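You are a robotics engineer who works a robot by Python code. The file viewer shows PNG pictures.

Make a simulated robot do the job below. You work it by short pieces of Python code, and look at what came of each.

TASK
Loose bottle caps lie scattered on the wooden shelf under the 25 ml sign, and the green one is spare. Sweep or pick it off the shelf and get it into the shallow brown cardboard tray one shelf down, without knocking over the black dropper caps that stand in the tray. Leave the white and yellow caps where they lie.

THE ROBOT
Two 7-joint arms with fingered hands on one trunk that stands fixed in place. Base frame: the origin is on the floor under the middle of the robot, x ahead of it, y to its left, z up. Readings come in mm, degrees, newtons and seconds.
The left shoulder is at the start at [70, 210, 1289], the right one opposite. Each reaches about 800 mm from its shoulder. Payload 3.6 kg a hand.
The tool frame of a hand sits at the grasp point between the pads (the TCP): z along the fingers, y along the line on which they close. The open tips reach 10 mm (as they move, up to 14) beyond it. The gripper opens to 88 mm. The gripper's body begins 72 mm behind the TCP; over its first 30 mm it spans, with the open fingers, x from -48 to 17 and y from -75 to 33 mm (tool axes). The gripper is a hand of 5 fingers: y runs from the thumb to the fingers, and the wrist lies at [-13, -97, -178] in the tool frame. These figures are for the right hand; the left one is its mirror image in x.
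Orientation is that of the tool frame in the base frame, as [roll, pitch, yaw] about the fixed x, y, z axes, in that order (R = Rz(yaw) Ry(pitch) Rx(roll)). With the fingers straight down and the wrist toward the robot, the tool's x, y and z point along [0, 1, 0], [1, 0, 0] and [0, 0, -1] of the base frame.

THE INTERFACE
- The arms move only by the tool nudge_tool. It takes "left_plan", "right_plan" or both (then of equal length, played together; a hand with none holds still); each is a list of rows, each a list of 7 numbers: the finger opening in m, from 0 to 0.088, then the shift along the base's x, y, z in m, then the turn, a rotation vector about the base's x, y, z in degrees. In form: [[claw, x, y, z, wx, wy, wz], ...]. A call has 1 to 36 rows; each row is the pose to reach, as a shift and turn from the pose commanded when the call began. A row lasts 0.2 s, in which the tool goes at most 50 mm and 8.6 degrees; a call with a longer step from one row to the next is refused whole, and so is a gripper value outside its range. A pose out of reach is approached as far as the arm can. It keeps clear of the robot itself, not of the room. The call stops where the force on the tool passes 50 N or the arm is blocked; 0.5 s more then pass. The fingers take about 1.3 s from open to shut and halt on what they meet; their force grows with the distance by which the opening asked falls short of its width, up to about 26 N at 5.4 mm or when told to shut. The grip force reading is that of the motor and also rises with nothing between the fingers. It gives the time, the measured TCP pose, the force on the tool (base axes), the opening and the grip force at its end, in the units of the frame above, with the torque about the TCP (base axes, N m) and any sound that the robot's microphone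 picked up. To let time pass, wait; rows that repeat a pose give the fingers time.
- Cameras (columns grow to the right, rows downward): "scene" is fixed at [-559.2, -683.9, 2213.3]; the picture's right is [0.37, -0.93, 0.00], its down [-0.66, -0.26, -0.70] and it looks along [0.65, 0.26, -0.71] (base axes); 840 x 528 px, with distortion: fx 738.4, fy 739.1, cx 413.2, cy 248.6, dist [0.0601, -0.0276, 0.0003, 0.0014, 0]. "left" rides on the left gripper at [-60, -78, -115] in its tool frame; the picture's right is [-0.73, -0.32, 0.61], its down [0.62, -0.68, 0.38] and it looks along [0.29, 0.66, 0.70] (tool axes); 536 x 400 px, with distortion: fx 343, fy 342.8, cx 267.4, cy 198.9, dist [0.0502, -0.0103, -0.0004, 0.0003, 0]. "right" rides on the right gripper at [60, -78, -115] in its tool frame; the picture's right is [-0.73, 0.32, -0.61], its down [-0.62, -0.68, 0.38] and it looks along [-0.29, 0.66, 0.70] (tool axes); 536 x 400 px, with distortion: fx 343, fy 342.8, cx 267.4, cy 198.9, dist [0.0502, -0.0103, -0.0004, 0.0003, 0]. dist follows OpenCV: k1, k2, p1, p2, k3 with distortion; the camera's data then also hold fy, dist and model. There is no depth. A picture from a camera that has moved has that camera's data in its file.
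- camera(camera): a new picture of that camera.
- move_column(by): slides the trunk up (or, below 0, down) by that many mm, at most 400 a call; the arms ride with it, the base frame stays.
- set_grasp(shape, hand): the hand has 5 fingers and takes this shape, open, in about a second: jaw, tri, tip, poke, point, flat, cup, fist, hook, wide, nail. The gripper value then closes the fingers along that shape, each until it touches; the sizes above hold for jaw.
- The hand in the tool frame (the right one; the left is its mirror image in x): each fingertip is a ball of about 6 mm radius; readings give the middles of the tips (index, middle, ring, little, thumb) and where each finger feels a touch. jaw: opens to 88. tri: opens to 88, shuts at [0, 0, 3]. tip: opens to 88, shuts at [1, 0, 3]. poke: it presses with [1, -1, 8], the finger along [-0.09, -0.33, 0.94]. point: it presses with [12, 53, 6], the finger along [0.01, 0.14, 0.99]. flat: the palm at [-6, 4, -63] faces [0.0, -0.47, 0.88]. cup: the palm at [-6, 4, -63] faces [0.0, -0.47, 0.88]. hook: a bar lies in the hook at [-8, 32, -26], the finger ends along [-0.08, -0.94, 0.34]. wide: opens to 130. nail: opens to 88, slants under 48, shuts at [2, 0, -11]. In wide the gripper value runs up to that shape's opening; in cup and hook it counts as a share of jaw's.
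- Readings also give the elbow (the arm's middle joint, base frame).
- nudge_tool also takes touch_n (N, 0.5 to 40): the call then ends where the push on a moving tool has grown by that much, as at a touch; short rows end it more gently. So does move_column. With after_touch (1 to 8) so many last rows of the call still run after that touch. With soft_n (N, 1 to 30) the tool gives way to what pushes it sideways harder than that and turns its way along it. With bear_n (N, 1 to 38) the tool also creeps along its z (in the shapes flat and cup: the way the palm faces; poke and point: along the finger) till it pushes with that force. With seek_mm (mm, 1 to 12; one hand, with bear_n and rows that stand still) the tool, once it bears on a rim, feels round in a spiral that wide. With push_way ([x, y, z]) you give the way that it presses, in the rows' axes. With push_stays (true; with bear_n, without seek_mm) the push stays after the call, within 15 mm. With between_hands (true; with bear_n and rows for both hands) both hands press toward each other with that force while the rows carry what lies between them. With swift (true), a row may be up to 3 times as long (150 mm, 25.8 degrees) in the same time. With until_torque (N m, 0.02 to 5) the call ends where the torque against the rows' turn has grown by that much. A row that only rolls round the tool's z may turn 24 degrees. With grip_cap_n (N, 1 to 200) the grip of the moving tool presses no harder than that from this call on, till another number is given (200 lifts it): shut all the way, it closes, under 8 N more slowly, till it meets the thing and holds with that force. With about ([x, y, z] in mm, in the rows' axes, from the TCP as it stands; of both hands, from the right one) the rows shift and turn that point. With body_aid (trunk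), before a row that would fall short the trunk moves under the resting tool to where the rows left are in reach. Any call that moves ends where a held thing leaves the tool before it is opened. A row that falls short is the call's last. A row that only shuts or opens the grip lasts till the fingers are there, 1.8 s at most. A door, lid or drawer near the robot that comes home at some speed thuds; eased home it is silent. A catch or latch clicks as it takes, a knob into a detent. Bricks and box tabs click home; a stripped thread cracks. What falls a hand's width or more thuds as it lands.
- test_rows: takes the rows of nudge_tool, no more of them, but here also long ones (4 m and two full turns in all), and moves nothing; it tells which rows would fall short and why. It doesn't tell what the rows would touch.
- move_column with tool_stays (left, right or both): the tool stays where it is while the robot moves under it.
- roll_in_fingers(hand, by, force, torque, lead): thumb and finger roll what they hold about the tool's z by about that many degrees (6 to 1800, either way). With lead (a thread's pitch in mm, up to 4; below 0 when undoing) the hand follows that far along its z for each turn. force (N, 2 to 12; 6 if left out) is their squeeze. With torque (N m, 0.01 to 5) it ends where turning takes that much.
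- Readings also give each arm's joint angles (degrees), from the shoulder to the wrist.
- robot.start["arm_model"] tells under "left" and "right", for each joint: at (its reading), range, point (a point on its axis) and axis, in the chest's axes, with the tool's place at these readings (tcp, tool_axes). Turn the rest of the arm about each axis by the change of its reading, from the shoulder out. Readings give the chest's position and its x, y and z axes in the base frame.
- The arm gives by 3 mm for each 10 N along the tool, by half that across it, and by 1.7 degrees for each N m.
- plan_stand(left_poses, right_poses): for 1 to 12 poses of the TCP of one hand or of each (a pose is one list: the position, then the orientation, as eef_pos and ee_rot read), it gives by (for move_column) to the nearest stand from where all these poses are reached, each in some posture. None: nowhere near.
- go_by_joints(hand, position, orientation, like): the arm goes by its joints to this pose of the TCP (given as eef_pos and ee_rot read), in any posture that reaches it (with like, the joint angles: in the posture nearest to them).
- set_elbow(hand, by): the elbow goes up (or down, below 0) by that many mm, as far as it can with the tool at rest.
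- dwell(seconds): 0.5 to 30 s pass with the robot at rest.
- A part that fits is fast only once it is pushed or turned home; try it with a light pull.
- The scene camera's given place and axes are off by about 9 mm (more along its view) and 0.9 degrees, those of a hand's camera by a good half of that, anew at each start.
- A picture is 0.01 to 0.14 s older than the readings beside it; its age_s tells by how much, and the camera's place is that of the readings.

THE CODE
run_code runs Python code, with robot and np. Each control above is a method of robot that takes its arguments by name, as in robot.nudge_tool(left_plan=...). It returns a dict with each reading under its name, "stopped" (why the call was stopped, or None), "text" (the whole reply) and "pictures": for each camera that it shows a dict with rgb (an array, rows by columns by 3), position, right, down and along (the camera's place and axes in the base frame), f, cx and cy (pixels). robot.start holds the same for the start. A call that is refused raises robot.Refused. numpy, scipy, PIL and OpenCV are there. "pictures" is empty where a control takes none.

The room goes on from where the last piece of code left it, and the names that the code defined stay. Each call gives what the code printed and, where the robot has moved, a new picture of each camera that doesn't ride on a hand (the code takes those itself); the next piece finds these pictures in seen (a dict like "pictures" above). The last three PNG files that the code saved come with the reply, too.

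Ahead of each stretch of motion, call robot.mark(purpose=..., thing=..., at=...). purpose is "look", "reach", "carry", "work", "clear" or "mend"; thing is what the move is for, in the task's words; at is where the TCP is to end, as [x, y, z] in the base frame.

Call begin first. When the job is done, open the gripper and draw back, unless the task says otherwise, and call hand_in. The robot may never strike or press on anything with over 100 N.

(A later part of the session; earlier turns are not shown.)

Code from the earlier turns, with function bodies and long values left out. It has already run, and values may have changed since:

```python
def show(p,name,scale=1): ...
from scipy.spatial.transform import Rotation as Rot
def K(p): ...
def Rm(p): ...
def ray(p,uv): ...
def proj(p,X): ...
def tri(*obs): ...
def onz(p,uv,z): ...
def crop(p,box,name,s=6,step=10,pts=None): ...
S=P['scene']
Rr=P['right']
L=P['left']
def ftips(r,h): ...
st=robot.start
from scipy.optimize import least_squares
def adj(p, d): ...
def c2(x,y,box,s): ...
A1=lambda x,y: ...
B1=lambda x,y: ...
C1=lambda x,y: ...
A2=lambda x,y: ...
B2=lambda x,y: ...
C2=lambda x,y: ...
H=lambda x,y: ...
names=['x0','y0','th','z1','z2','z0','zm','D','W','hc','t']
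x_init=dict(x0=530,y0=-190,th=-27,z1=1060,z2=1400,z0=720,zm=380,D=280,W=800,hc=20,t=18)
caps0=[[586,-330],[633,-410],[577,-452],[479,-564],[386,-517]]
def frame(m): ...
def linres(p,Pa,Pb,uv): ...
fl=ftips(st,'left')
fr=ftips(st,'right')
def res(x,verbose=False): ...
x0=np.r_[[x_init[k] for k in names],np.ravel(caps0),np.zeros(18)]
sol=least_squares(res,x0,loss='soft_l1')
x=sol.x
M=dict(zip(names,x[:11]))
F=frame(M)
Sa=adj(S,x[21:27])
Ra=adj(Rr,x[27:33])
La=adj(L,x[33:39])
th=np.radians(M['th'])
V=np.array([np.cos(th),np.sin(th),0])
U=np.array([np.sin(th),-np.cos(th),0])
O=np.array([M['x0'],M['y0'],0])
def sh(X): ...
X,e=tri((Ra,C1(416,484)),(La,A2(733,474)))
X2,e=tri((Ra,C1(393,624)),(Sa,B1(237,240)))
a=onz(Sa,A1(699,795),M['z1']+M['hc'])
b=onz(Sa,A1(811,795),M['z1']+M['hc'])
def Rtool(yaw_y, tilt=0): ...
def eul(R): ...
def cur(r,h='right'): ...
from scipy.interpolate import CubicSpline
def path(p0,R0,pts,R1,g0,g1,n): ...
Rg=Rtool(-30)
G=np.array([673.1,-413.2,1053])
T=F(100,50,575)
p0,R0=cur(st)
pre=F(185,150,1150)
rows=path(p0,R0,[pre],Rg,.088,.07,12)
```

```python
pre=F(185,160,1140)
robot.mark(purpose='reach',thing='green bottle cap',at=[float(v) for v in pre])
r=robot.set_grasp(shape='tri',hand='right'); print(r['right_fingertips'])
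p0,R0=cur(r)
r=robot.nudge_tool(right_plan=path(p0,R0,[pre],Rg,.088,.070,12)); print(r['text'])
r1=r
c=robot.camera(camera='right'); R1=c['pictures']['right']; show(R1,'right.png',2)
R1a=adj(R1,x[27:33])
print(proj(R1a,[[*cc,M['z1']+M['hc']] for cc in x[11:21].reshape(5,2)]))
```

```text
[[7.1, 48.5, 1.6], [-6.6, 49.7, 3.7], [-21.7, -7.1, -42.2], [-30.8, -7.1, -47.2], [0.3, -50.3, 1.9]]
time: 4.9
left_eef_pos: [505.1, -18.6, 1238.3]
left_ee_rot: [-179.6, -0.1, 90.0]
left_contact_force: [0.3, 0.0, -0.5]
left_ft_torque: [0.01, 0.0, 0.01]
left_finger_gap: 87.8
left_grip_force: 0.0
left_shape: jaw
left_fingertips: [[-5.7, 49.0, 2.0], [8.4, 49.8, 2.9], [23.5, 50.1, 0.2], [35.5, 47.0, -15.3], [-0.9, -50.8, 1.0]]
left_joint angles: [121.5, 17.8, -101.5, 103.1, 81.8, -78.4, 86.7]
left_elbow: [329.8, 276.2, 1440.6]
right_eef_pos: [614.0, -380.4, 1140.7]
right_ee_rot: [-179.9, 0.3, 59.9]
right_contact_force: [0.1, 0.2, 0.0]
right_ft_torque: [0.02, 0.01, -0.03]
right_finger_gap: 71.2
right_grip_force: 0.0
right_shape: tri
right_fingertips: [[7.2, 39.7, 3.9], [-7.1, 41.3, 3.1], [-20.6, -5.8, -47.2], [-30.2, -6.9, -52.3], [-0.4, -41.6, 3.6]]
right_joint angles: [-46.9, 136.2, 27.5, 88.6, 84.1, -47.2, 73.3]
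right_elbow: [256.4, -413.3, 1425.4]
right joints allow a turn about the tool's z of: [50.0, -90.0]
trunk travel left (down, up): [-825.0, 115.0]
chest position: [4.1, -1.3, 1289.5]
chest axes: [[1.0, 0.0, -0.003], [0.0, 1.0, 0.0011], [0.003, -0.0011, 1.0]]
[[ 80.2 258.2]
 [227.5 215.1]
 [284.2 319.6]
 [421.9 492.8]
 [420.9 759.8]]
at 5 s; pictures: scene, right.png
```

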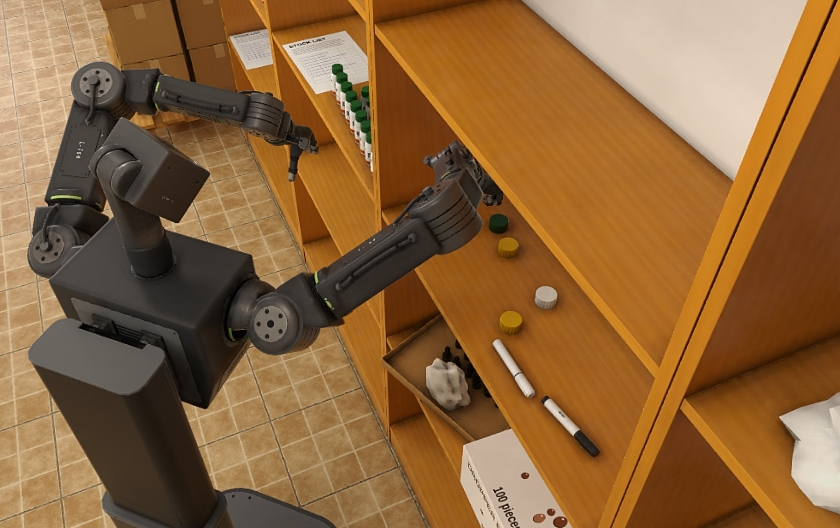

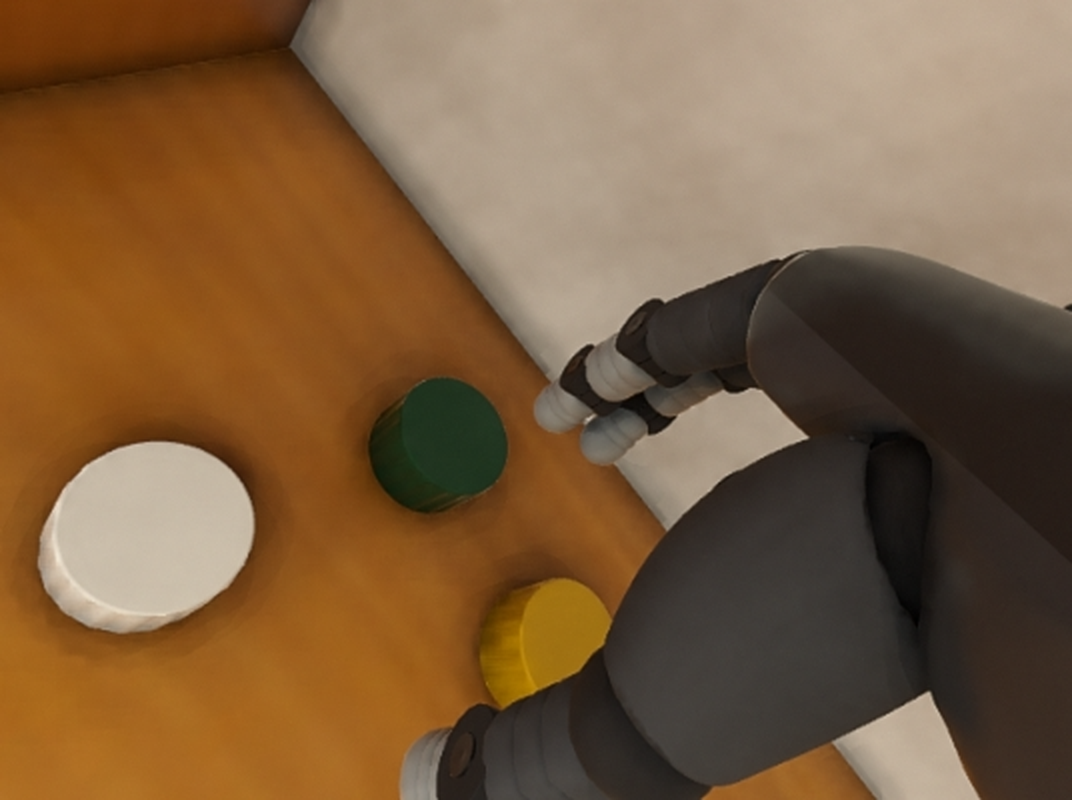

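```python
S1=seen['scene']
crop(R1,(160,160,340,300),'a.png',6,20)
crop(S1,(370,300,520,460),'b.png',6,20)
crop(R1,(0,0,180,340),'c.png',3,20)
```

```text
at 5 s; pictures: a.png, b.png, c.png
```

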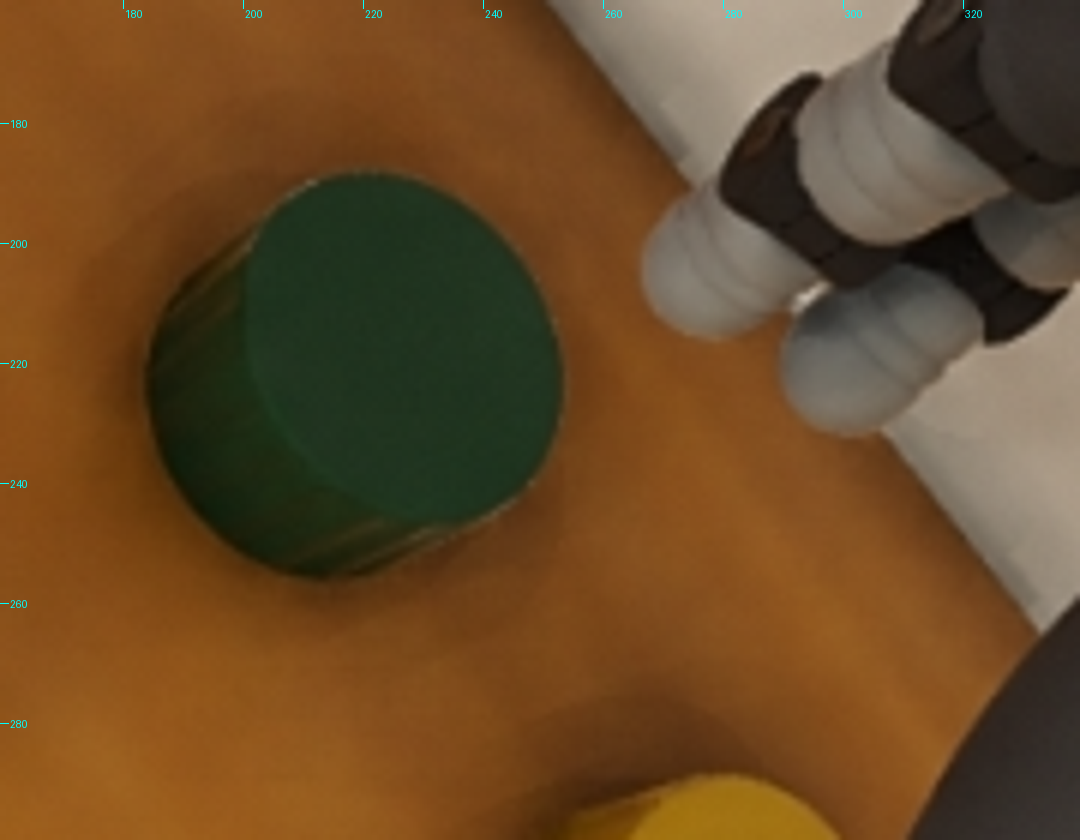

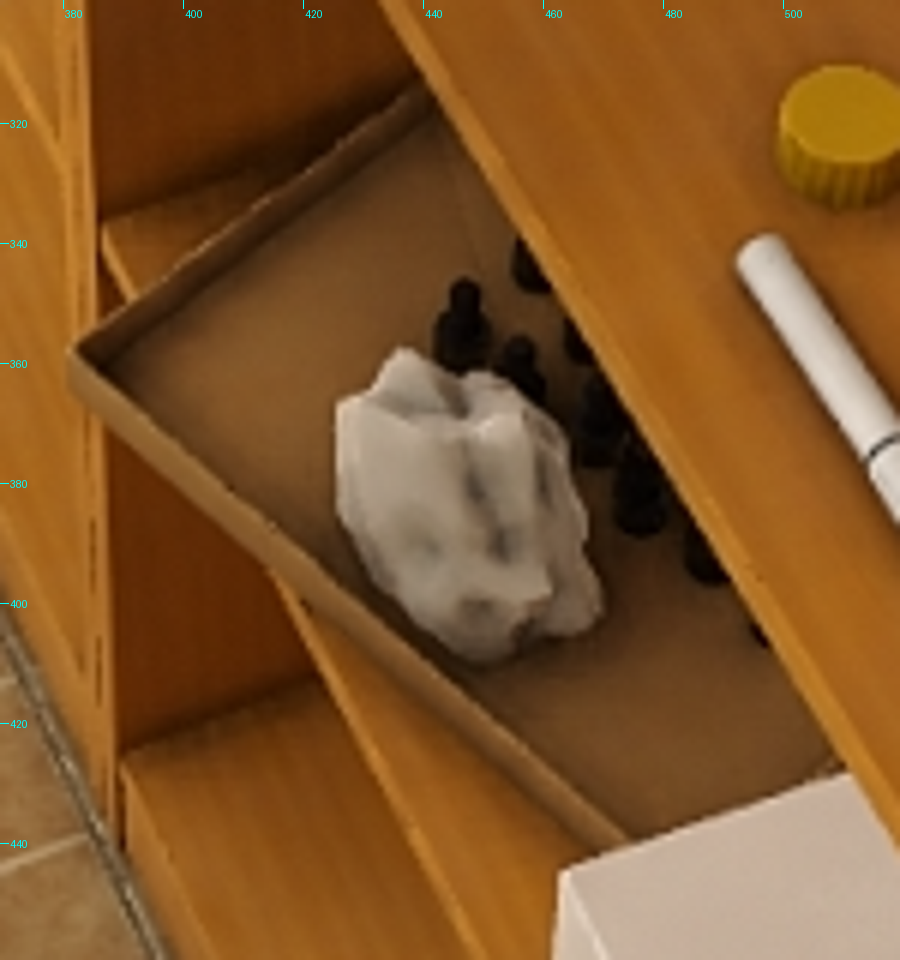

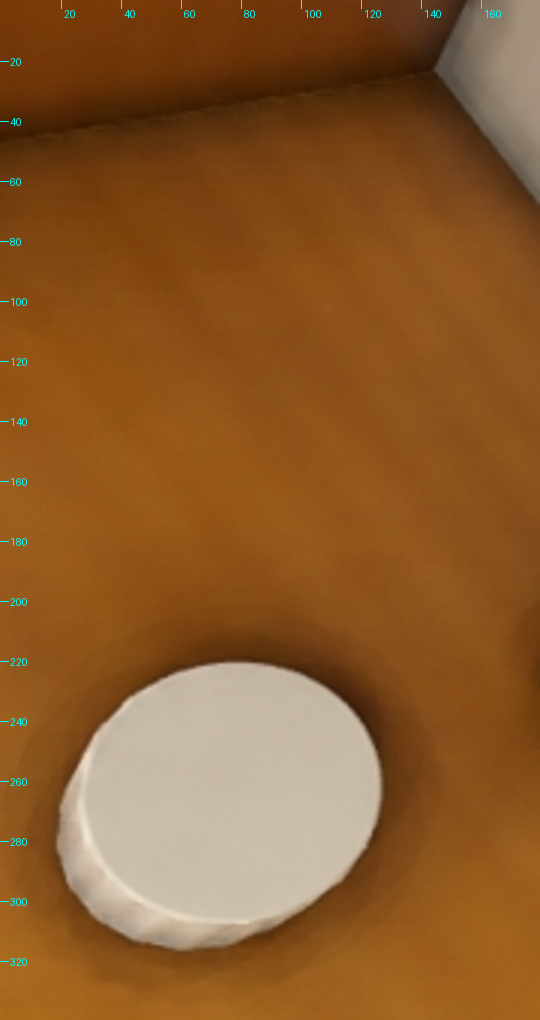

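```python
A3=lambda x,y:c2(x,y,(160,160),6); B3=lambda x,y:c2(x,y,(370,300),6); C3=lambda x,y:c2(x,y,(0,0),3)
fr1=ftips(r1,'right')
gtop=[A3(*q) for q in [(370,171),(246,300),(563,385),(435,524),(290,448),(490,220),(530,487),(275,207)]]
gbot=[A3(*q) for q in [(147,380),(325,577),(190,505),(250,560),(160,450)]]
wtop=[C3(*q) for q in [(238,661),(381,785),(83,795),(235,923),(130,700),(340,700),(342,880),(125,888)]]
def res2(y,verbose=False):
    xx=y[:39]; base=res(xx); m=dict(zip(names,xx[:11])); Ff=frame(m); cs=xx[11:21].reshape(5,2)
    rg,rw=y[39:41]; FL=y[41:44]; RL=y[44:47]
    r=adj(adj(R1,xx[27:33]),y[47:53]); s=adj(S,xx[21:27]); r0=adj(Rr,xx[27:33]); l=adj(L,xx[33:39]); out=[]
    zt=m['z1']+m['hc']
    for uv in gtop: out.append(1.3*(np.linalg.norm(onz(r,uv,zt)[:2]-cs[1])-rg))
    for uv in gbot: out.append(1.3*(np.linalg.norm(onz(r,uv,m['z1'])[:2]-cs[1])-rg))
    for uv in wtop: out.append(1.3*(np.linalg.norm(onz(r,uv,zt)[:2]-cs[0])-rw))
    out.extend(proj(r,Ff(0,m['D'],m['z1']))[0]-C3(436,71))
    for uv in [A3(548,0),A3(1040,632),H(875,800)]: out.append(.7*linres(r,Ff(0,m['D'],m['z1']),Ff(500,m['D'],m['z1']),uv))
    out.append(.7*linres(r,Ff(0,0,m['z1']),Ff(0,300,m['z1']),C3(0,139)))
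    out.extend(.6*(proj(r,fr1[0])[0]-A3(712,270)));out.extend(.6*(proj(r,fr1[1])[0]-A3(850,368)))
    out.extend(proj(s,Ff(0,0,m['z0']))[0]-B3(103,224));out.extend(.7*(proj(s,Ff(0,0,m['zm']))[0]-B3(122,760)))
    out.extend(proj(s,FL)[0]-B3(72,347));out.extend(proj(r0,FL)[0]-C1(122,573))
    out.extend(proj(l,RL)[0]-A2(733,474));out.extend(proj(r0,RL)[0]-C1(416,484)); out.append(FL[2]-RL[2])
    if verbose: print(np.array(out))
    out.extend(y[47:53]/np.array([.7,.7,.7,.15,.15,.15]))
    return np.r_[base,out]
y0=np.r_[x,21.5,22,535,-164,590,747,-264,590,np.zeros(6)]
sol2=least_squares(res2,y0,loss='soft_l1'); y=sol2.x; res2(y,True); x=y[:39]
M=dict(zip(names,x[:11]));print({k:round(float(v),1) for k,v in M.items()});print(x[11:21].reshape(5,2));print(x[21:].reshape(3,6).round(2).tolist());print(y[39:])
print(np.sqrt(np.diag(np.linalg.inv(sol2.jac.T@sol2.jac)))[:21])
F=frame(M); Sa=adj(S,x[21:27]);Ra=adj(Rr,x[27:33]);La=adj(L,x[33:39])
th=np.radians(M['th']); V=np.array([np.cos(th),np.sin(th),0]); U=np.array([np.sin(th),-np.cos(th),0]); O=np.array([M['x0'],M['y0'],0])
print(sh(y[41:44]),sh(y[44:47]),[sh([*c,0]) for c in x[11:21].reshape(5,2)])
```

```text
[-0.2 -0.8 -0.2 -0.2  0.2  0.4  0.2  0.4  0.  -0.4  0.1  0.4 -0.1  0.3
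 -0.2 -0.3  0.   0.2 -0.4  0.6 -0.2  0.2  0.1 -0.2 -0.3  0.1 -0.5 -0.1
 -1.6 -0.2 -2.1 -0.3 -0.1  0.1 -0.3  0.2  0.4 -0.1 -0.3  0.1  0.4  0.5
 -0.4  0. ]
{'x0': 631.6, 'y0': -138.7, 'th': -44.8, 'z1': 1038.9, 'z2': 1516.7, 'z0': 555.9, 'zm': 90.4, 'D': 303.8, 'W': 877.3, 'hc': 22.9, 't': 20.7}
[[ 635.6 -328.1]
 [ 675.7 -413.5]
 [ 607.  -456.2]
 [ 493.6 -569.2]
 [ 400.1 -519.2]]
[[-2.98, 0.71, -3.04, -0.49, -0.47, -0.44], [-1.53, -2.33, 11.81, -0.16, 0.06, 0.34], [1.17, 0.25, 2.46, -0.13, 0.15, 0.14]]
[  21.7   21.5  538.8 -164.5  586.4  751.  -263.4  586.4   -0.5   -2.2
    0.1   -0.     0.     0. ]
[ 2.5  1.6  0.2  2.6  2.6  6.5 12.5  2.   5.8  1.   1.5  1.8  1.4  1.9
  1.7  2.3  1.8  2.7  2.3  1.7  1.8]
[ 83.7 -47.7 586.4] [  4.3 172.6 586.4] [array([131.5, 136.3,   0. ]), array([163.8, 225. ,   0. ]), array([242.5, 206.3,   0. ]), array([402.6, 205.5,   0. ]), array([433.1, 104. ,   0. ])]
at 5 s; pictures: none, as the robot has not moved
```

```python
c=robot.camera(camera='right'); print(c['text']); R1b=c['pictures']['right']
print(pre, R1['position'], R1b['position'], r1['right_eef_pos'])
print(np.abs(R1b['rgb'].astype(float)-R1['rgb']).mean())
t=robot.test_rows(right_plan=[[.07,0,0,0,0,0,0]]); print(t['text'])
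print(ftips(r1,'right'))
crop(R1b,(160,160,340,300),'a.png',6,20)
```

```text
taken
[ 611.3 -383.9 1140. ] [ 574.9 -290.3 1256. ] [ 574.9 -290.3 1256. ] [614.0, -380.4, 1140.7]
0.801133395522388
every row is in reach
right fingertips at the last pose, as now bent (base frame): [[649.0, -396.0, 1137.0], [643.0, -409.0, 1138.0], [596.0, -397.0, 1188.0], [590.0, -404.0, 1193.0], [576.0, -362.0, 1138.0]]
[[ 651.9 -394.1 1136.7]
 [ 646.2 -407.3 1137.6]
 [ 598.8 -395.1 1188. ]
 [ 593.1 -402.9 1193.2]
 [ 577.8 -359.9 1137.2]]
at 5 s; pictures: scene, a.png
```

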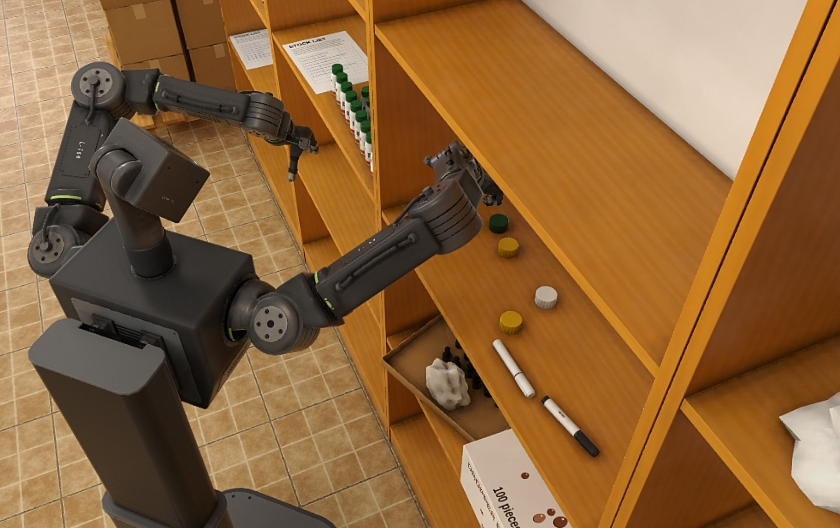

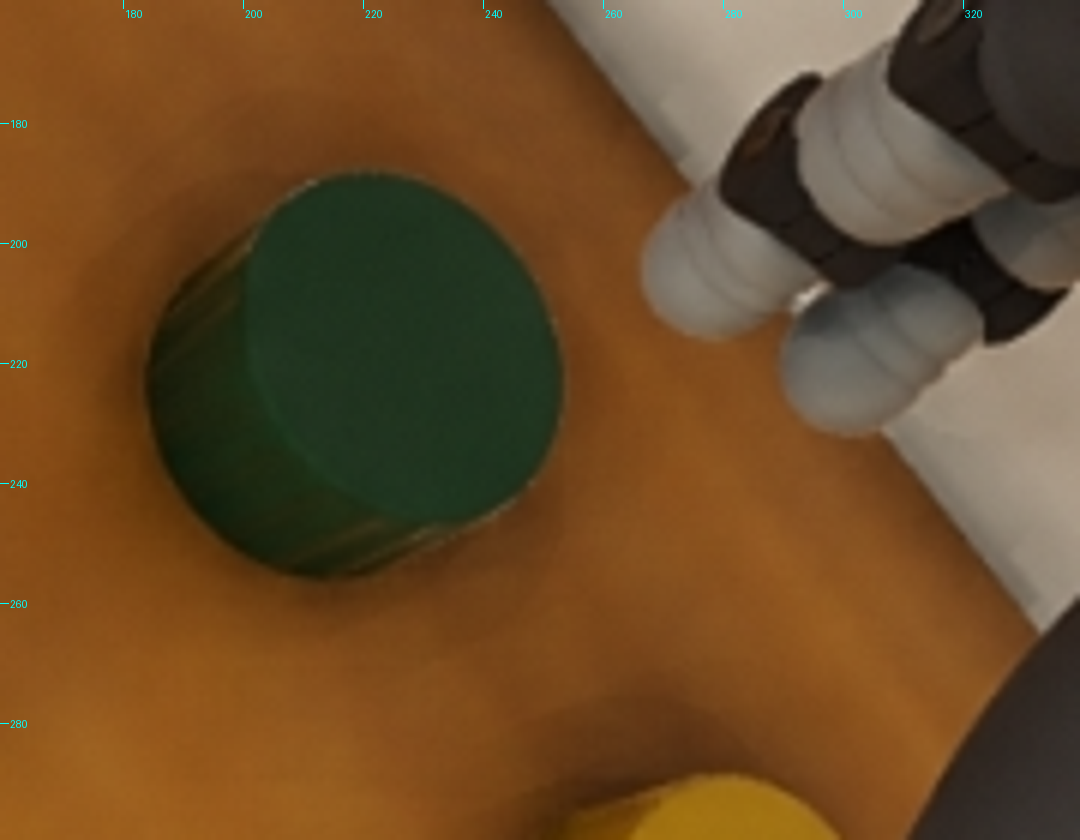

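```python
G=np.array([675.7,-413.5,1054.])
p0=np.array([612.7,-381.5,1140.8])
def bez(P,n,g0,g1,rv=np.zeros(3)):
    P=[np.array(q,float) for q in P]; from math import comb
    k=len(P)-1; ts=np.linspace(0,1,400); C=sum(comb(k,i)*np.outer((1-ts)**(k-i)*ts**i,P[i]) for i in range(k+1))
    s=np.r_[0,np.cumsum(np.linalg.norm(np.diff(C,axis=0),axis=1))]; s/=s[-1]; rows=[]
    for i in range(1,n+1):
        t=i/n; e=0.3*t+0.7*(3*t*t-2*t**3); q=np.array([np.interp(e,s,C[:,j]) for j in range(3)])
        rows.append([float(g0+(g1-g0)*e)]+[float(v) for v in (q-P[0])/1000]+[float(v) for v in np.array(rv)*e])
    return rows
rows=bez([p0,G+[-10,5,70],G+[0,0,60],G],9,.07,.07)
print(np.array(rows)[:,1:4]*1000+p0-G)
robot.mark(purpose='reach',thing='green bottle cap',at=[float(v) for v in G])
r=robot.nudge_tool(right_plan=rows); print(r['text']); r2=r
R2=robot.camera(camera='right')['pictures']['right']; R2a=adj(R2,x[27:33])
ang=np.linspace(0,2*np.pi,24); ring=np.c_[G[0]+21.7*np.cos(ang),G[1]+21.7*np.sin(ang),np.full(24,M['z1']+M['hc'])]
crop(R2,(100,140,400,400),'a.png',4,20,np.vstack([proj(R2a,ring),proj(R2a,ftips(r,'right'))]))
```

```text
[[-56.8  28.8  84.8]
 [-46.2  23.5  81.1]
 [-32.8  16.6  75.6]
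 [-18.6   9.4  66.8]
 [ -7.4   3.8  52.8]
 [ -2.2   1.1  35.6]
 [ -0.5   0.2  19.7]
 [ -0.1   0.    7.3]
 [  0.    0.    0. ]]
time: 7.4
left_eef_pos: [502.9, -17.4, 1239.1]
left_ee_rot: [-179.7, 0.0, 90.0]
left_contact_force: [-0.1, 0.7, 0.1]
left_ft_torque: [0.01, -0.01, -0.02]
left_finger_gap: 87.8
left_grip_force: 0.1
left_shape: jaw
left_fingertips: [[-5.7, 49.0, 2.0], [8.4, 49.8, 2.9], [23.5, 50.1, 0.2], [35.5, 47.0, -15.3], [-0.9, -50.8, 1.0]]
left_joint angles: [121.1, 17.7, -101.8, 102.9, 81.4, -78.2, 86.7]
left_elbow: [330.9, 276.6, 1442.1]
right_eef_pos: [671.4, -410.8, 1069.7]
right_ee_rot: [-178.3, -0.6, 60.2]
right_contact_force: [6.6, -3.8, 31.5]
right_ft_torque: [0.71, 1.25, -0.04]
right_finger_gap: 70.2
right_grip_force: 0.1
right_shape: tri
right_fingertips: [[7.7, 40.9, 3.0], [-7.1, 41.3, 3.1], [-20.6, -5.8, -47.2], [-30.2, -6.9, -52.3], [-0.3, -42.7, 2.0]]
right_touch: [-, -, -, -, [1.2, -47.8, 8.2]]
right_joint angles: [-66.0, 145.5, 25.9, 62.1, 103.2, -34.9, 56.4]
right_elbow: [317.1, -376.5, 1370.6]
right joints allow a turn about the tool's z of: [0.0, -10.0]
trunk travel left (down, up): [-825.0, 115.0]
chest position: [1.0, 0.8, 1289.5]
chest axes: [[1.0, 0.0, -0.0002], [0.0, 1.0, -0.0008], [0.0002, 0.0008, 1.0]]
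at 7 s; pictures: scene, a.png
```

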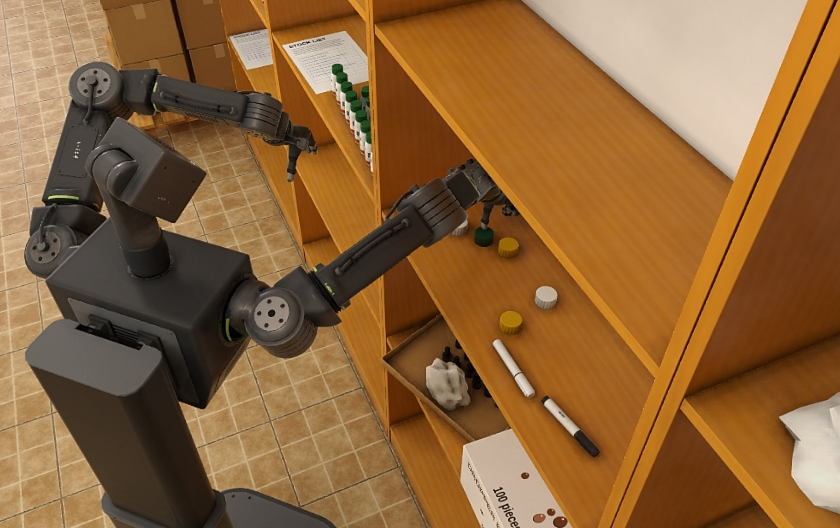

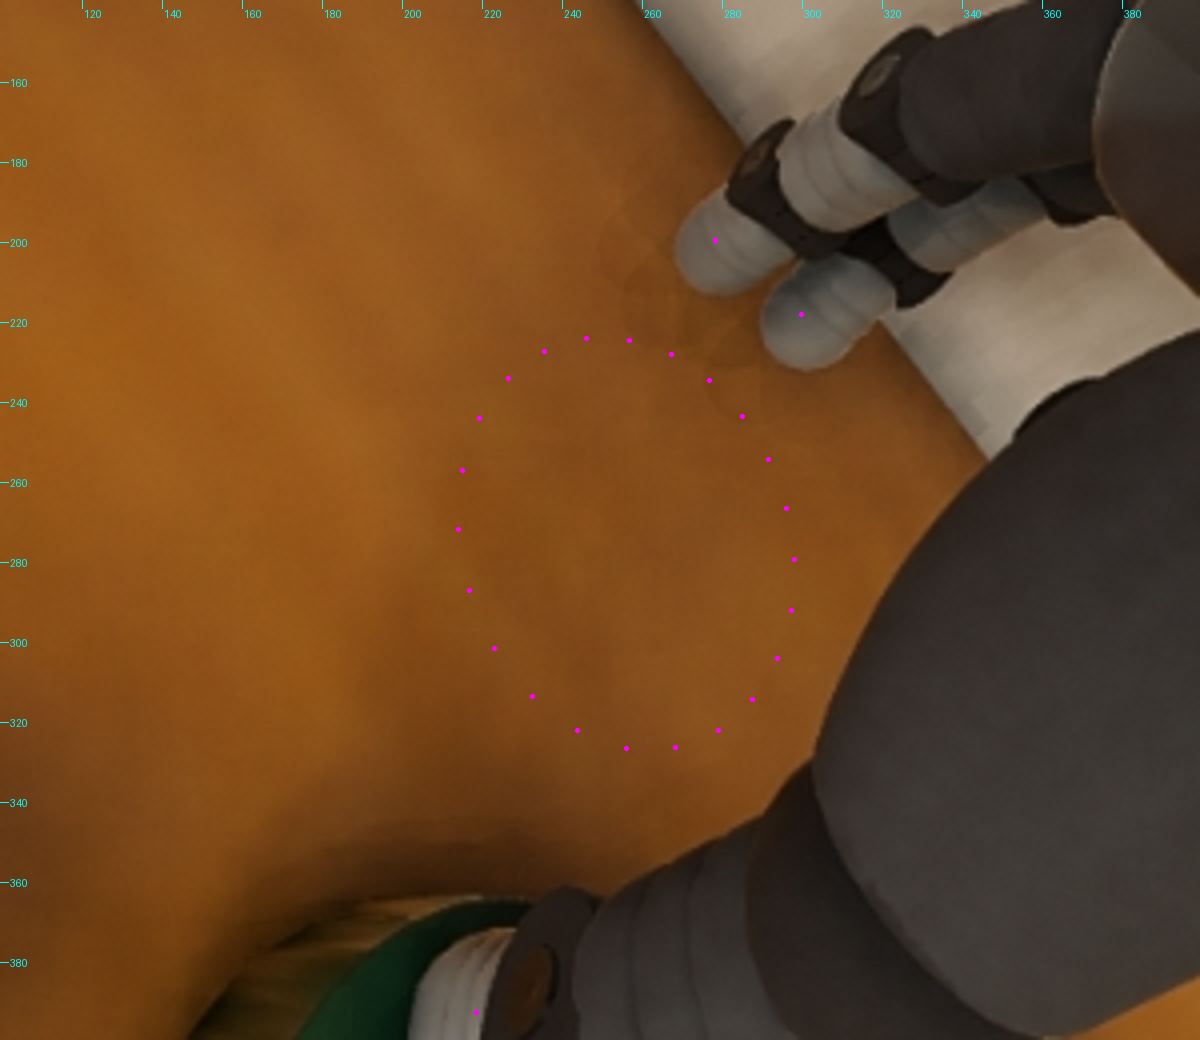

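```python
S2=seen['scene']; S2a=adj(S2,x[21:27])
old=np.c_[x[11:21].reshape(5,2),np.full(5,M['z1']+M['hc'])]
crop(S2,(440,190,560,330),'a.png',8,10,np.vstack([proj(Sa,old),proj(Sa,ftips(r2,'right'))]))
show(R2,'right.png',2)
print(ftips(r2,'right'))
X=onz(Sa,(484,233),M['z1']+M['hc']);print(X,sh(X))
print(robot.test_rows(right_plan=[[.07,0,0,0,0,0,0]])['text'])
```

```text
[[ 710.6 -424.4 1065.6]
 [ 703.6 -437.4 1065.3]
 [ 657.1 -426.9 1116.8]
 [ 651.5 -434.8 1121.9]
 [ 634.2 -389.8 1069. ]]
[ 620.4 -395.9 1061.9] [ 190.3  173.4 1061.9]
every row is in reach
right fingertips at the last pose, as now bent (base frame): [[713.0, -429.0, 1051.0], [706.0, -441.0, 1051.0], [659.0, -429.0, 1101.0], [653.0, -436.0, 1106.0], [636.0, -394.0, 1052.0]]
at 7 s; pictures: scene, a.png, right.png
```

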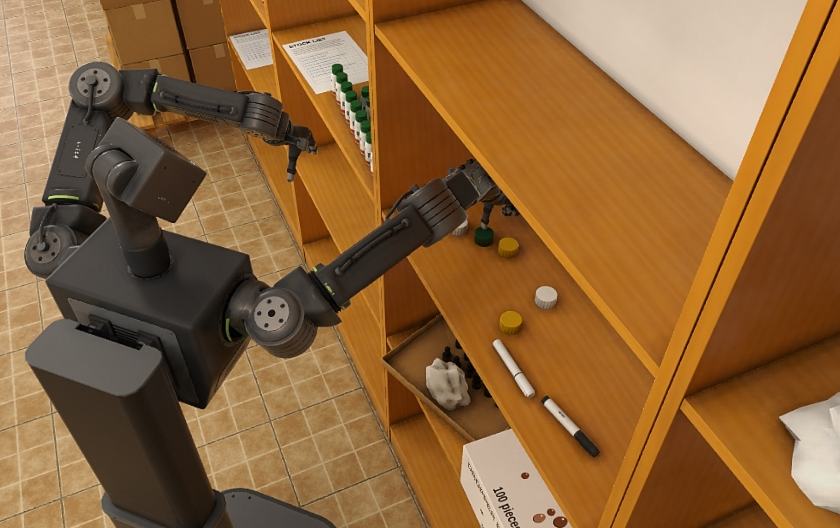

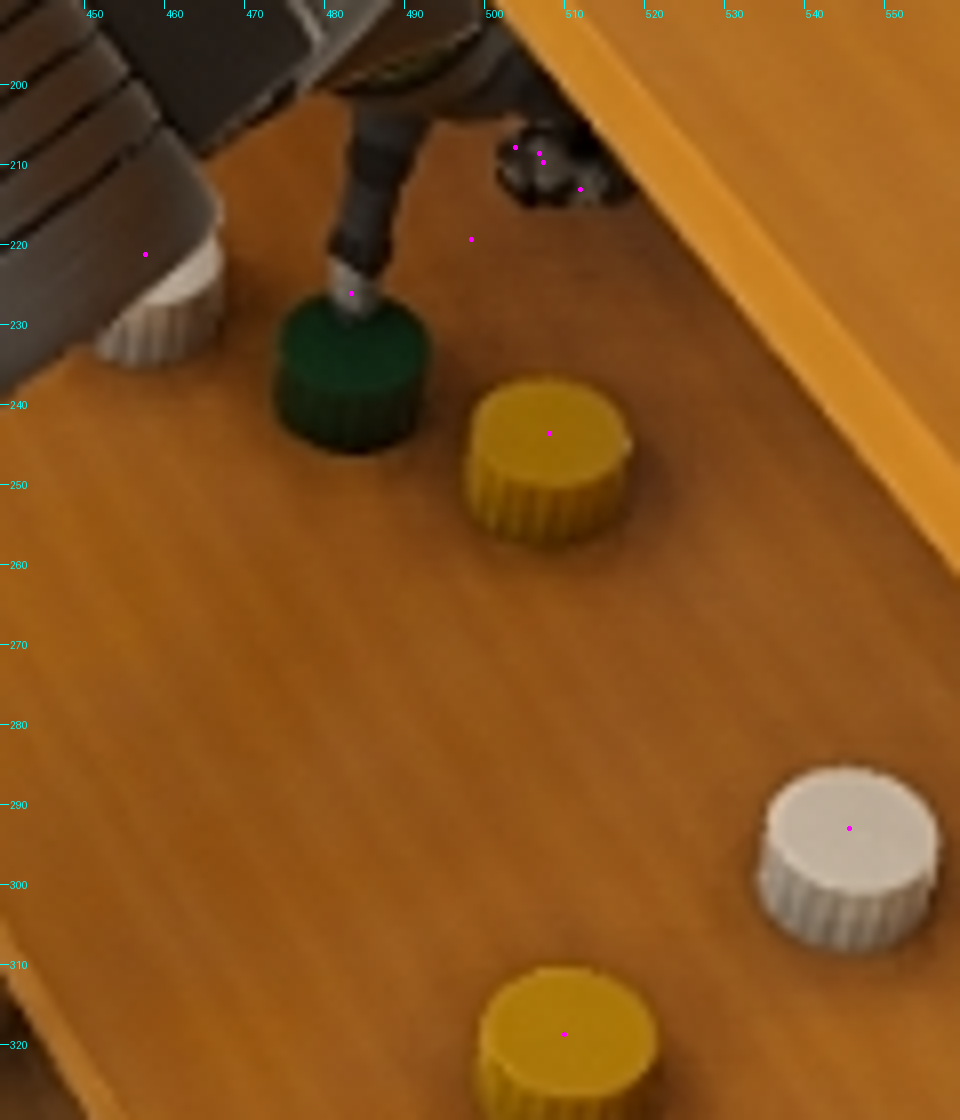

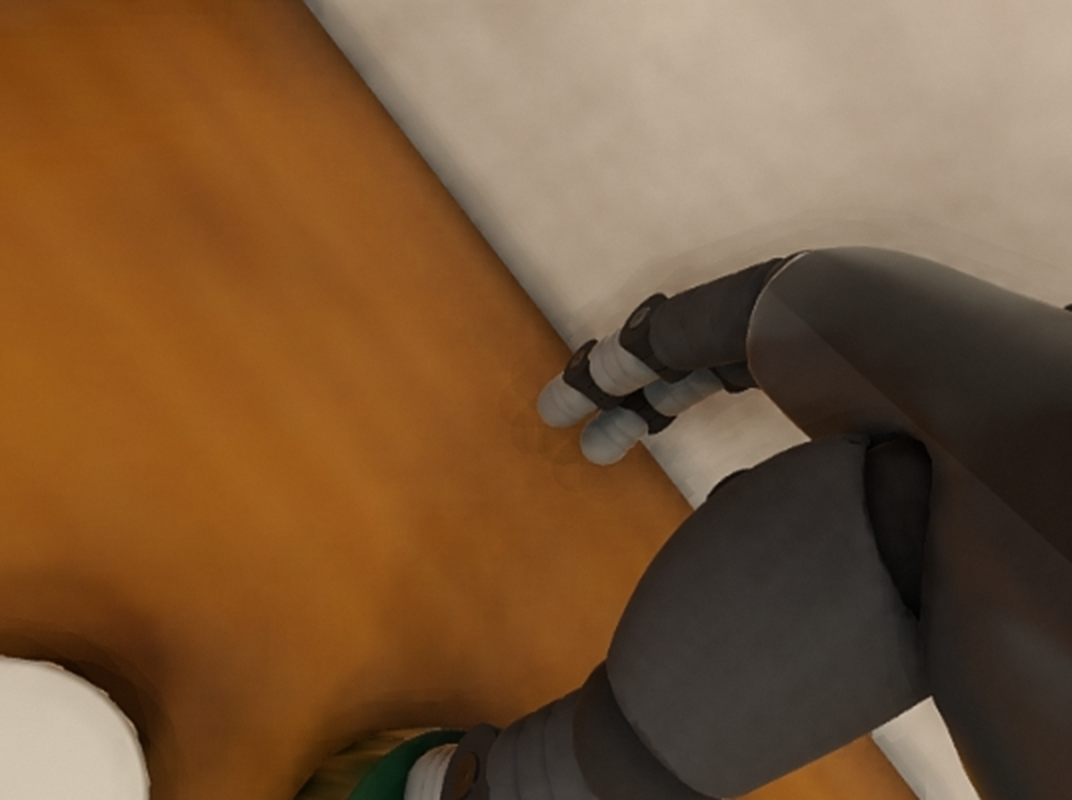

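```python
G2=onz(Sa,(483.75,232.75),M['z1']+M['hc']); G2[2]=1054; print(G2)
pc=np.array([674.4,-414.6,1054.2])  # commanded pose
tgt=G2+[0,0,36]
rows=[[.07,-.001,.001,.010,0,0,0],[.07,-.001,.001,.022,0,0,0]]
for q in [(-4,2,33),(-15,6,40),(-30,11,42),(-44,16,40)]:
    rows.append([.07,q[0]/1000,q[1]/1000,q[2]/1000,0,0,0])
rows.append([.07]+[float(v) for v in (tgt-pc)/1000]+[0,0,0])
print(np.array(rows)[:,1:4]*1000)
robot.mark(purpose='mend',thing='green bottle cap',at=[float(v) for v in tgt])
r=robot.nudge_tool(right_plan=rows); print(r['text']); r3=r
R3=robot.camera(camera='right')['pictures']['right']; R3a=adj(R3,x[27:33])
ring=np.c_[G2[0]+21.7*np.cos(ang),G2[1]+21.7*np.sin(ang),np.full(24,M['z1']+M['hc'])]
crop(R3,(100,140,400,400),'a.png',4,20,np.vstack([proj(R3a,ring),proj(R3a,ftips(r,'right'))]))
```

```text
[ 621.  -395.1 1054. ]
[[ -1.    1.   10. ]
 [ -1.    1.   22. ]
 [ -4.    2.   33. ]
 [-15.    6.   40. ]
 [-30.   11.   42. ]
 [-44.   16.   40. ]
 [-53.4  19.5  35.8]]
time: 9.3
left_eef_pos: [503.9, -18.4, 1239.0]
left_ee_rot: [-179.6, 0.0, 90.1]
left_contact_force: [0.9, 0.1, -1.1]
left_ft_torque: [-0.01, 0.0, -0.03]
left_finger_gap: 87.8
left_grip_force: 0.1
left_shape: jaw
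left_fingertips: [[-5.7, 49.0, 2.0], [8.4, 49.8, 2.9], [23.5, 50.1, 0.2], [35.5, 47.0, -15.3], [-0.9, -50.8, 1.0]]
left_joint angles: [121.4, 17.8, -101.5, 103.1, 81.7, -78.4, 86.7]
left_elbow: [332.4, 276.3, 1442.0]
right_eef_pos: [622.0, -393.7, 1090.2]
right_ee_rot: [179.8, 0.2, 60.0]
right_contact_force: [-0.2, 0.0, 0.0]
right_ft_torque: [0.01, 0.0, 0.0]
right_finger_gap: 69.3
right_grip_force: 0.1
right_shape: tri
right_fingertips: [[7.7, 40.9, 3.0], [-7.1, 41.3, 3.1], [-20.6, -5.8, -47.2], [-30.2, -6.9, -52.3], [-0.7, -42.0, 2.1]]
right_joint angles: [-52.9, 138.6, 23.3, 85.1, 81.7, -38.9, 77.1]
right_elbow: [275.1, -405.5, 1409.3]
right joints allow a turn about the tool's z of: [40.0, -70.0]
trunk travel left (down, up): [-825.0, 115.0]
chest position: [3.6, -1.2, 1289.2]
chest axes: [[1.0, 0.0, -0.0029], [0.0, 1.0, 0.0009], [0.0029, -0.0009, 1.0]]
at 9 s; pictures: scene, a.png
```

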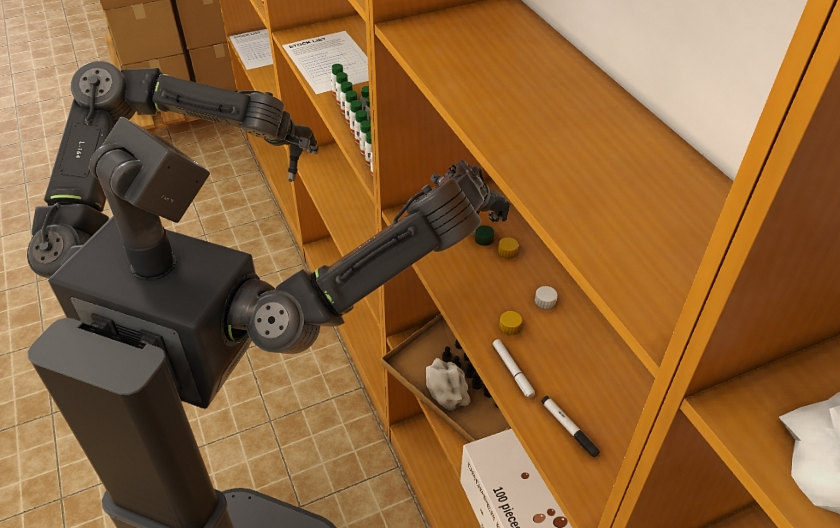

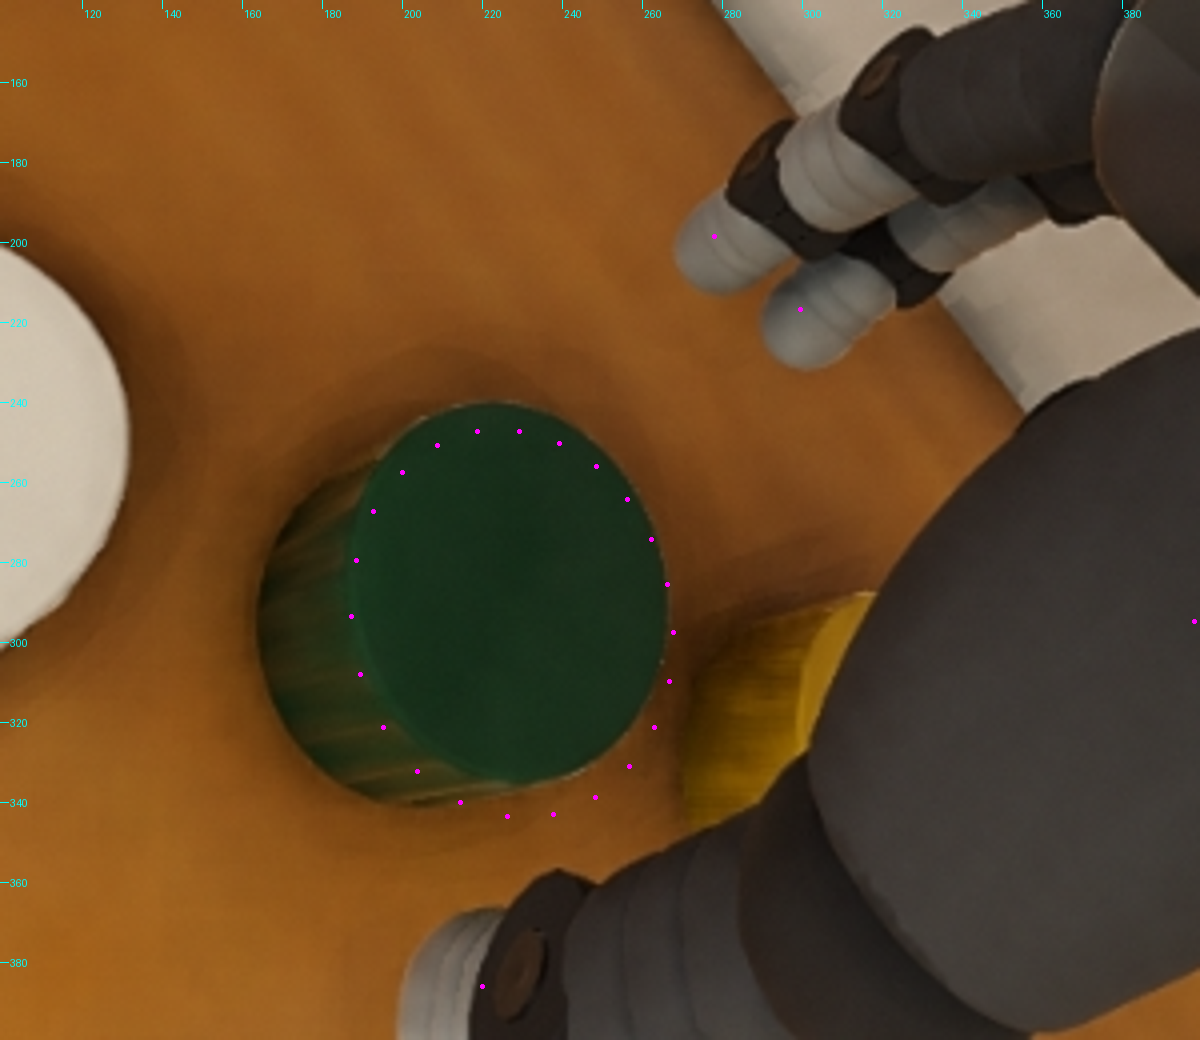

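```python
A4=lambda x,y:c2(x,y,(100,140),4)
pts=np.array([onz(R3a,A4(*q),M['z1']+M['hc'])[:2] for q in [(490,401),(350,590),(668,605),(520,786),(600,445),(625,730),(405,730),(385,462)]])
f=least_squares(lambda c:np.linalg.norm(pts-c[:2],axis=1)-c[2],[621,-395,21.7]);print(f.x,f.fun)
G3=np.r_[f.x[:2],1053.]; d=(G3-np.array(r3['right_eef_pos']))/1000; print(d*1000)
rows=[[.07,float(d[0]*a),float(d[1]*a),float(d[2]*b),0,0,0] for a,b in [(.6,.25),(1,.55),(1,.82),(1,1)]]
robot.mark(purpose='reach',thing='green bottle cap',at=[float(v) for v in G3])
r=robot.nudge_tool(right_plan=rows,touch_n=5); print(r['text']); r4=r
R4=robot.camera(camera='right')['pictures']['right']; R4a=adj(R4,x[27:33])
ring=np.c_[G3[0]+21.7*np.cos(ang),G3[1]+21.7*np.sin(ang),np.full(24,M['z1']+M['hc'])]
crop(R4,(100,140,400,400),'a.png',4,20,np.vstack([proj(R4a,ring),proj(R4a,ftips(r,'right'))]))
```

```text
[ 624.5 -394.7   21.7] [ 0.1 -0.2 -0.1  0.3  0.2 -0.4  0.2 -0.3]
[  2.5  -1.  -37.2]
time: 11.4
left_eef_pos: [504.1, -18.8, 1238.7]
left_ee_rot: [-179.6, -0.1, 90.1]
left_contact_force: [-0.4, -0.6, -0.7]
left_ft_torque: [-0.02, -0.01, 0.01]
left_finger_gap: 87.8
left_grip_force: 0.0
left_shape: jaw
left_fingertips: [[-5.7, 49.0, 2.0], [8.4, 49.8, 2.9], [23.5, 50.1, 0.2], [35.5, 47.0, -15.3], [-0.9, -50.8, 1.0]]
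left_joint angles: [121.4, 17.8, -101.5, 103.2, 81.7, -78.4, 86.8]
left_elbow: [332.4, 276.3, 1442.0]
right_eef_pos: [623.4, -396.1, 1051.6]
right_ee_rot: [-179.9, 0.2, 60.1]
right_contact_force: [0.5, -0.7, 0.0]
right_ft_torque: [0.0, 0.05, -0.01]
right_finger_gap: 69.3
right_grip_force: 0.1
right_shape: tri
right_fingertips: [[7.7, 40.9, 3.0], [-7.1, 41.3, 3.1], [-20.6, -5.8, -47.2], [-30.2, -6.9, -52.3], [-0.7, -42.0, 2.1]]
right_joint angles: [-58.3, 139.4, 23.1, 83.4, 77.6, -35.6, 81.9]
right_elbow: [288.1, -402.2, 1393.5]
right joints allow a turn about the tool's z of: [30.0, -20.0]
trunk travel left (down, up): [-825.0, 115.0]
chest position: [4.0, -1.4, 1289.2]
chest axes: [[1.0, 0.0, -0.0032], [0.0, 1.0, 0.0011], [0.0032, -0.0011, 1.0]]
at 11 s; pictures: scene, a.png
```

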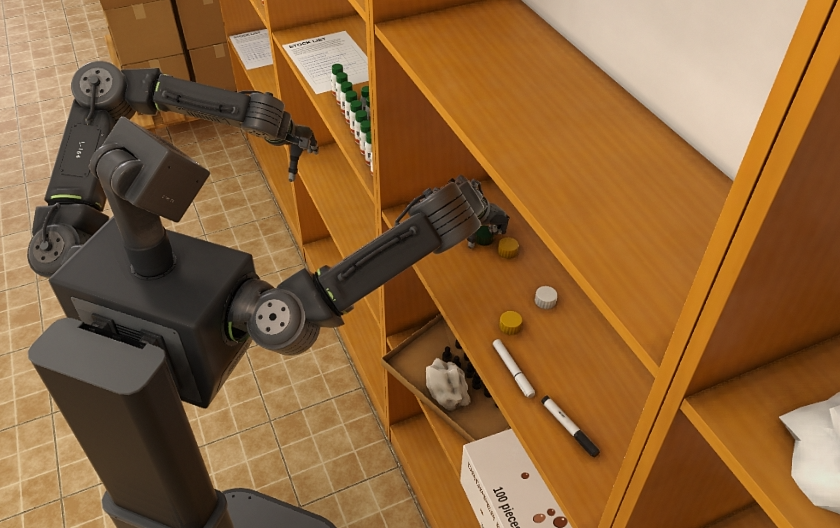

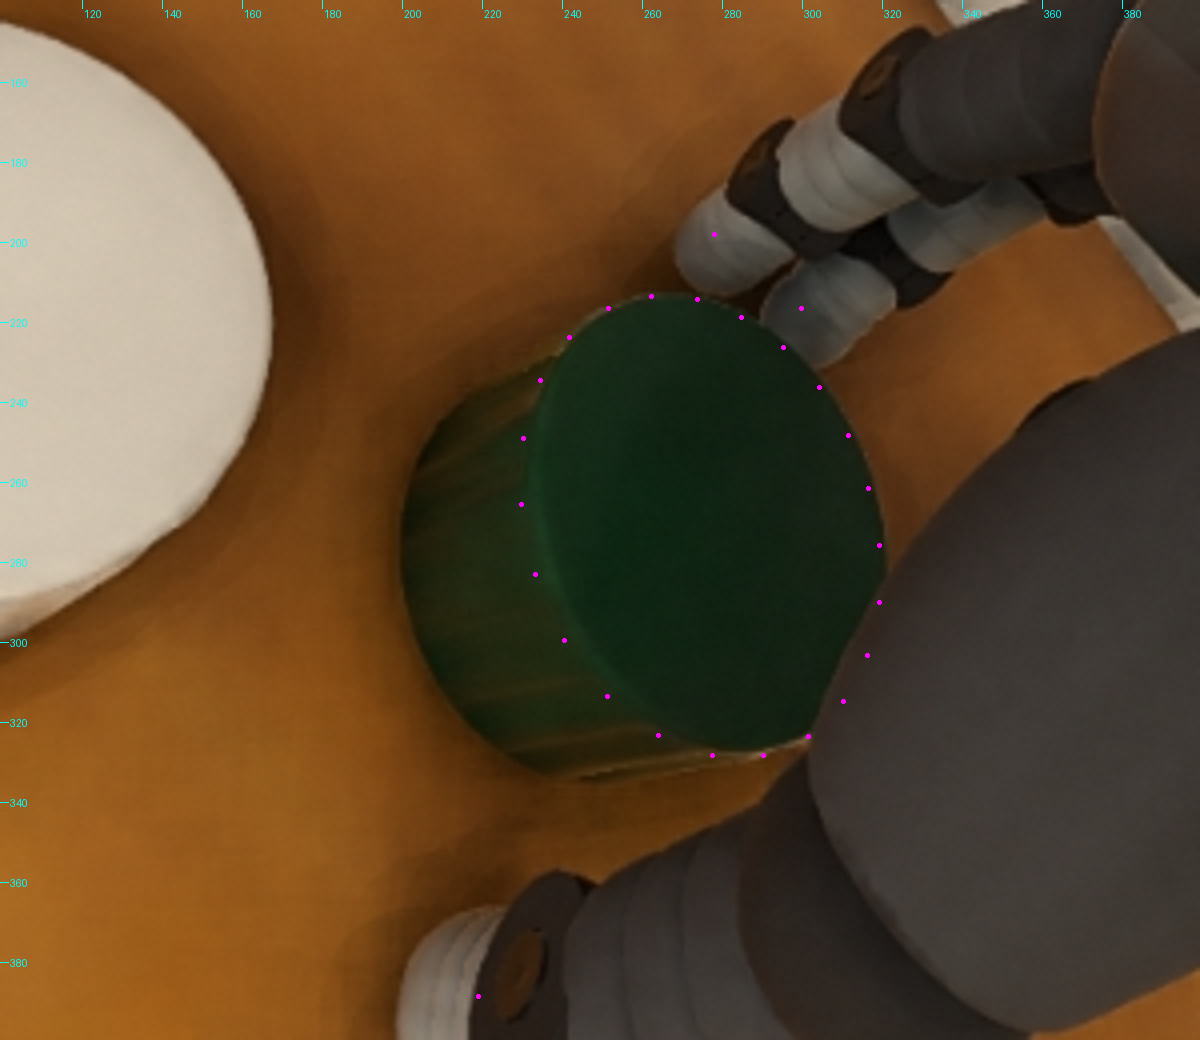

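```python
robot.mark(purpose='reach',thing='green bottle cap',at=[float(v) for v in G3])
r=robot.nudge_tool(right_plan=[[0,0,0,.001,0,0,0]],grip_cap_n=10); print(r['text']); r5=r
R5=robot.camera(camera='right')['pictures']['right']; show(R5,'right.png',2)
```

```text
time: 13.3
left_eef_pos: [504.1, -18.8, 1238.7]
left_ee_rot: [-179.6, -0.1, 90.1]
left_contact_force: [-0.2, -0.9, 0.3]
left_ft_torque: [-0.02, -0.01, -0.02]
left_finger_gap: 87.8
left_grip_force: 0.1
left_shape: jaw
left_fingertips: [[-5.7, 49.0, 2.0], [8.4, 49.8, 2.9], [23.5, 50.1, 0.2], [35.5, 47.0, -15.3], [-0.9, -50.8, 1.0]]
left_joint angles: [121.4, 17.8, -101.6, 103.2, 81.6, -78.4, 86.8]
left_elbow: [332.4, 276.3, 1442.0]
right_eef_pos: [622.9, -397.1, 1052.5]
right_ee_rot: [-179.9, 0.2, 60.1]
right_contact_force: [-0.1, 0.3, 0.4]
right_ft_torque: [0.0, -0.01, -0.02]
right_finger_gap: 35.9
right_grip_force: 6.0
right_shape: tri
right_fingertips: [[7.9, 22.7, 3.1], [-7.5, 21.9, 2.5], [-20.9, -6.1, -47.8], [-31.0, -7.2, -53.4], [0.2, -25.9, 2.5]]
right_touch: [[6.8, 19.1, 2.9], [-5.8, 17.6, 2.7], -, -, [1.0, -20.7, 1.5]]
right_joint angles: [-58.2, 139.4, 23.0, 83.5, 77.6, -35.7, 81.9]
right_elbow: [286.1, -401.5, 1393.1]
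right joints allow a turn about the tool's z of: [30.0, -20.0]
trunk travel left (down, up): [-825.0, 115.0]
chest position: [4.0, -1.4, 1289.2]
chest axes: [[1.0, 0.0, -0.0032], [0.0, 1.0, 0.0011], [0.0032, -0.0011, 1.0]]
at 13 s; pictures: scene, right.png
```

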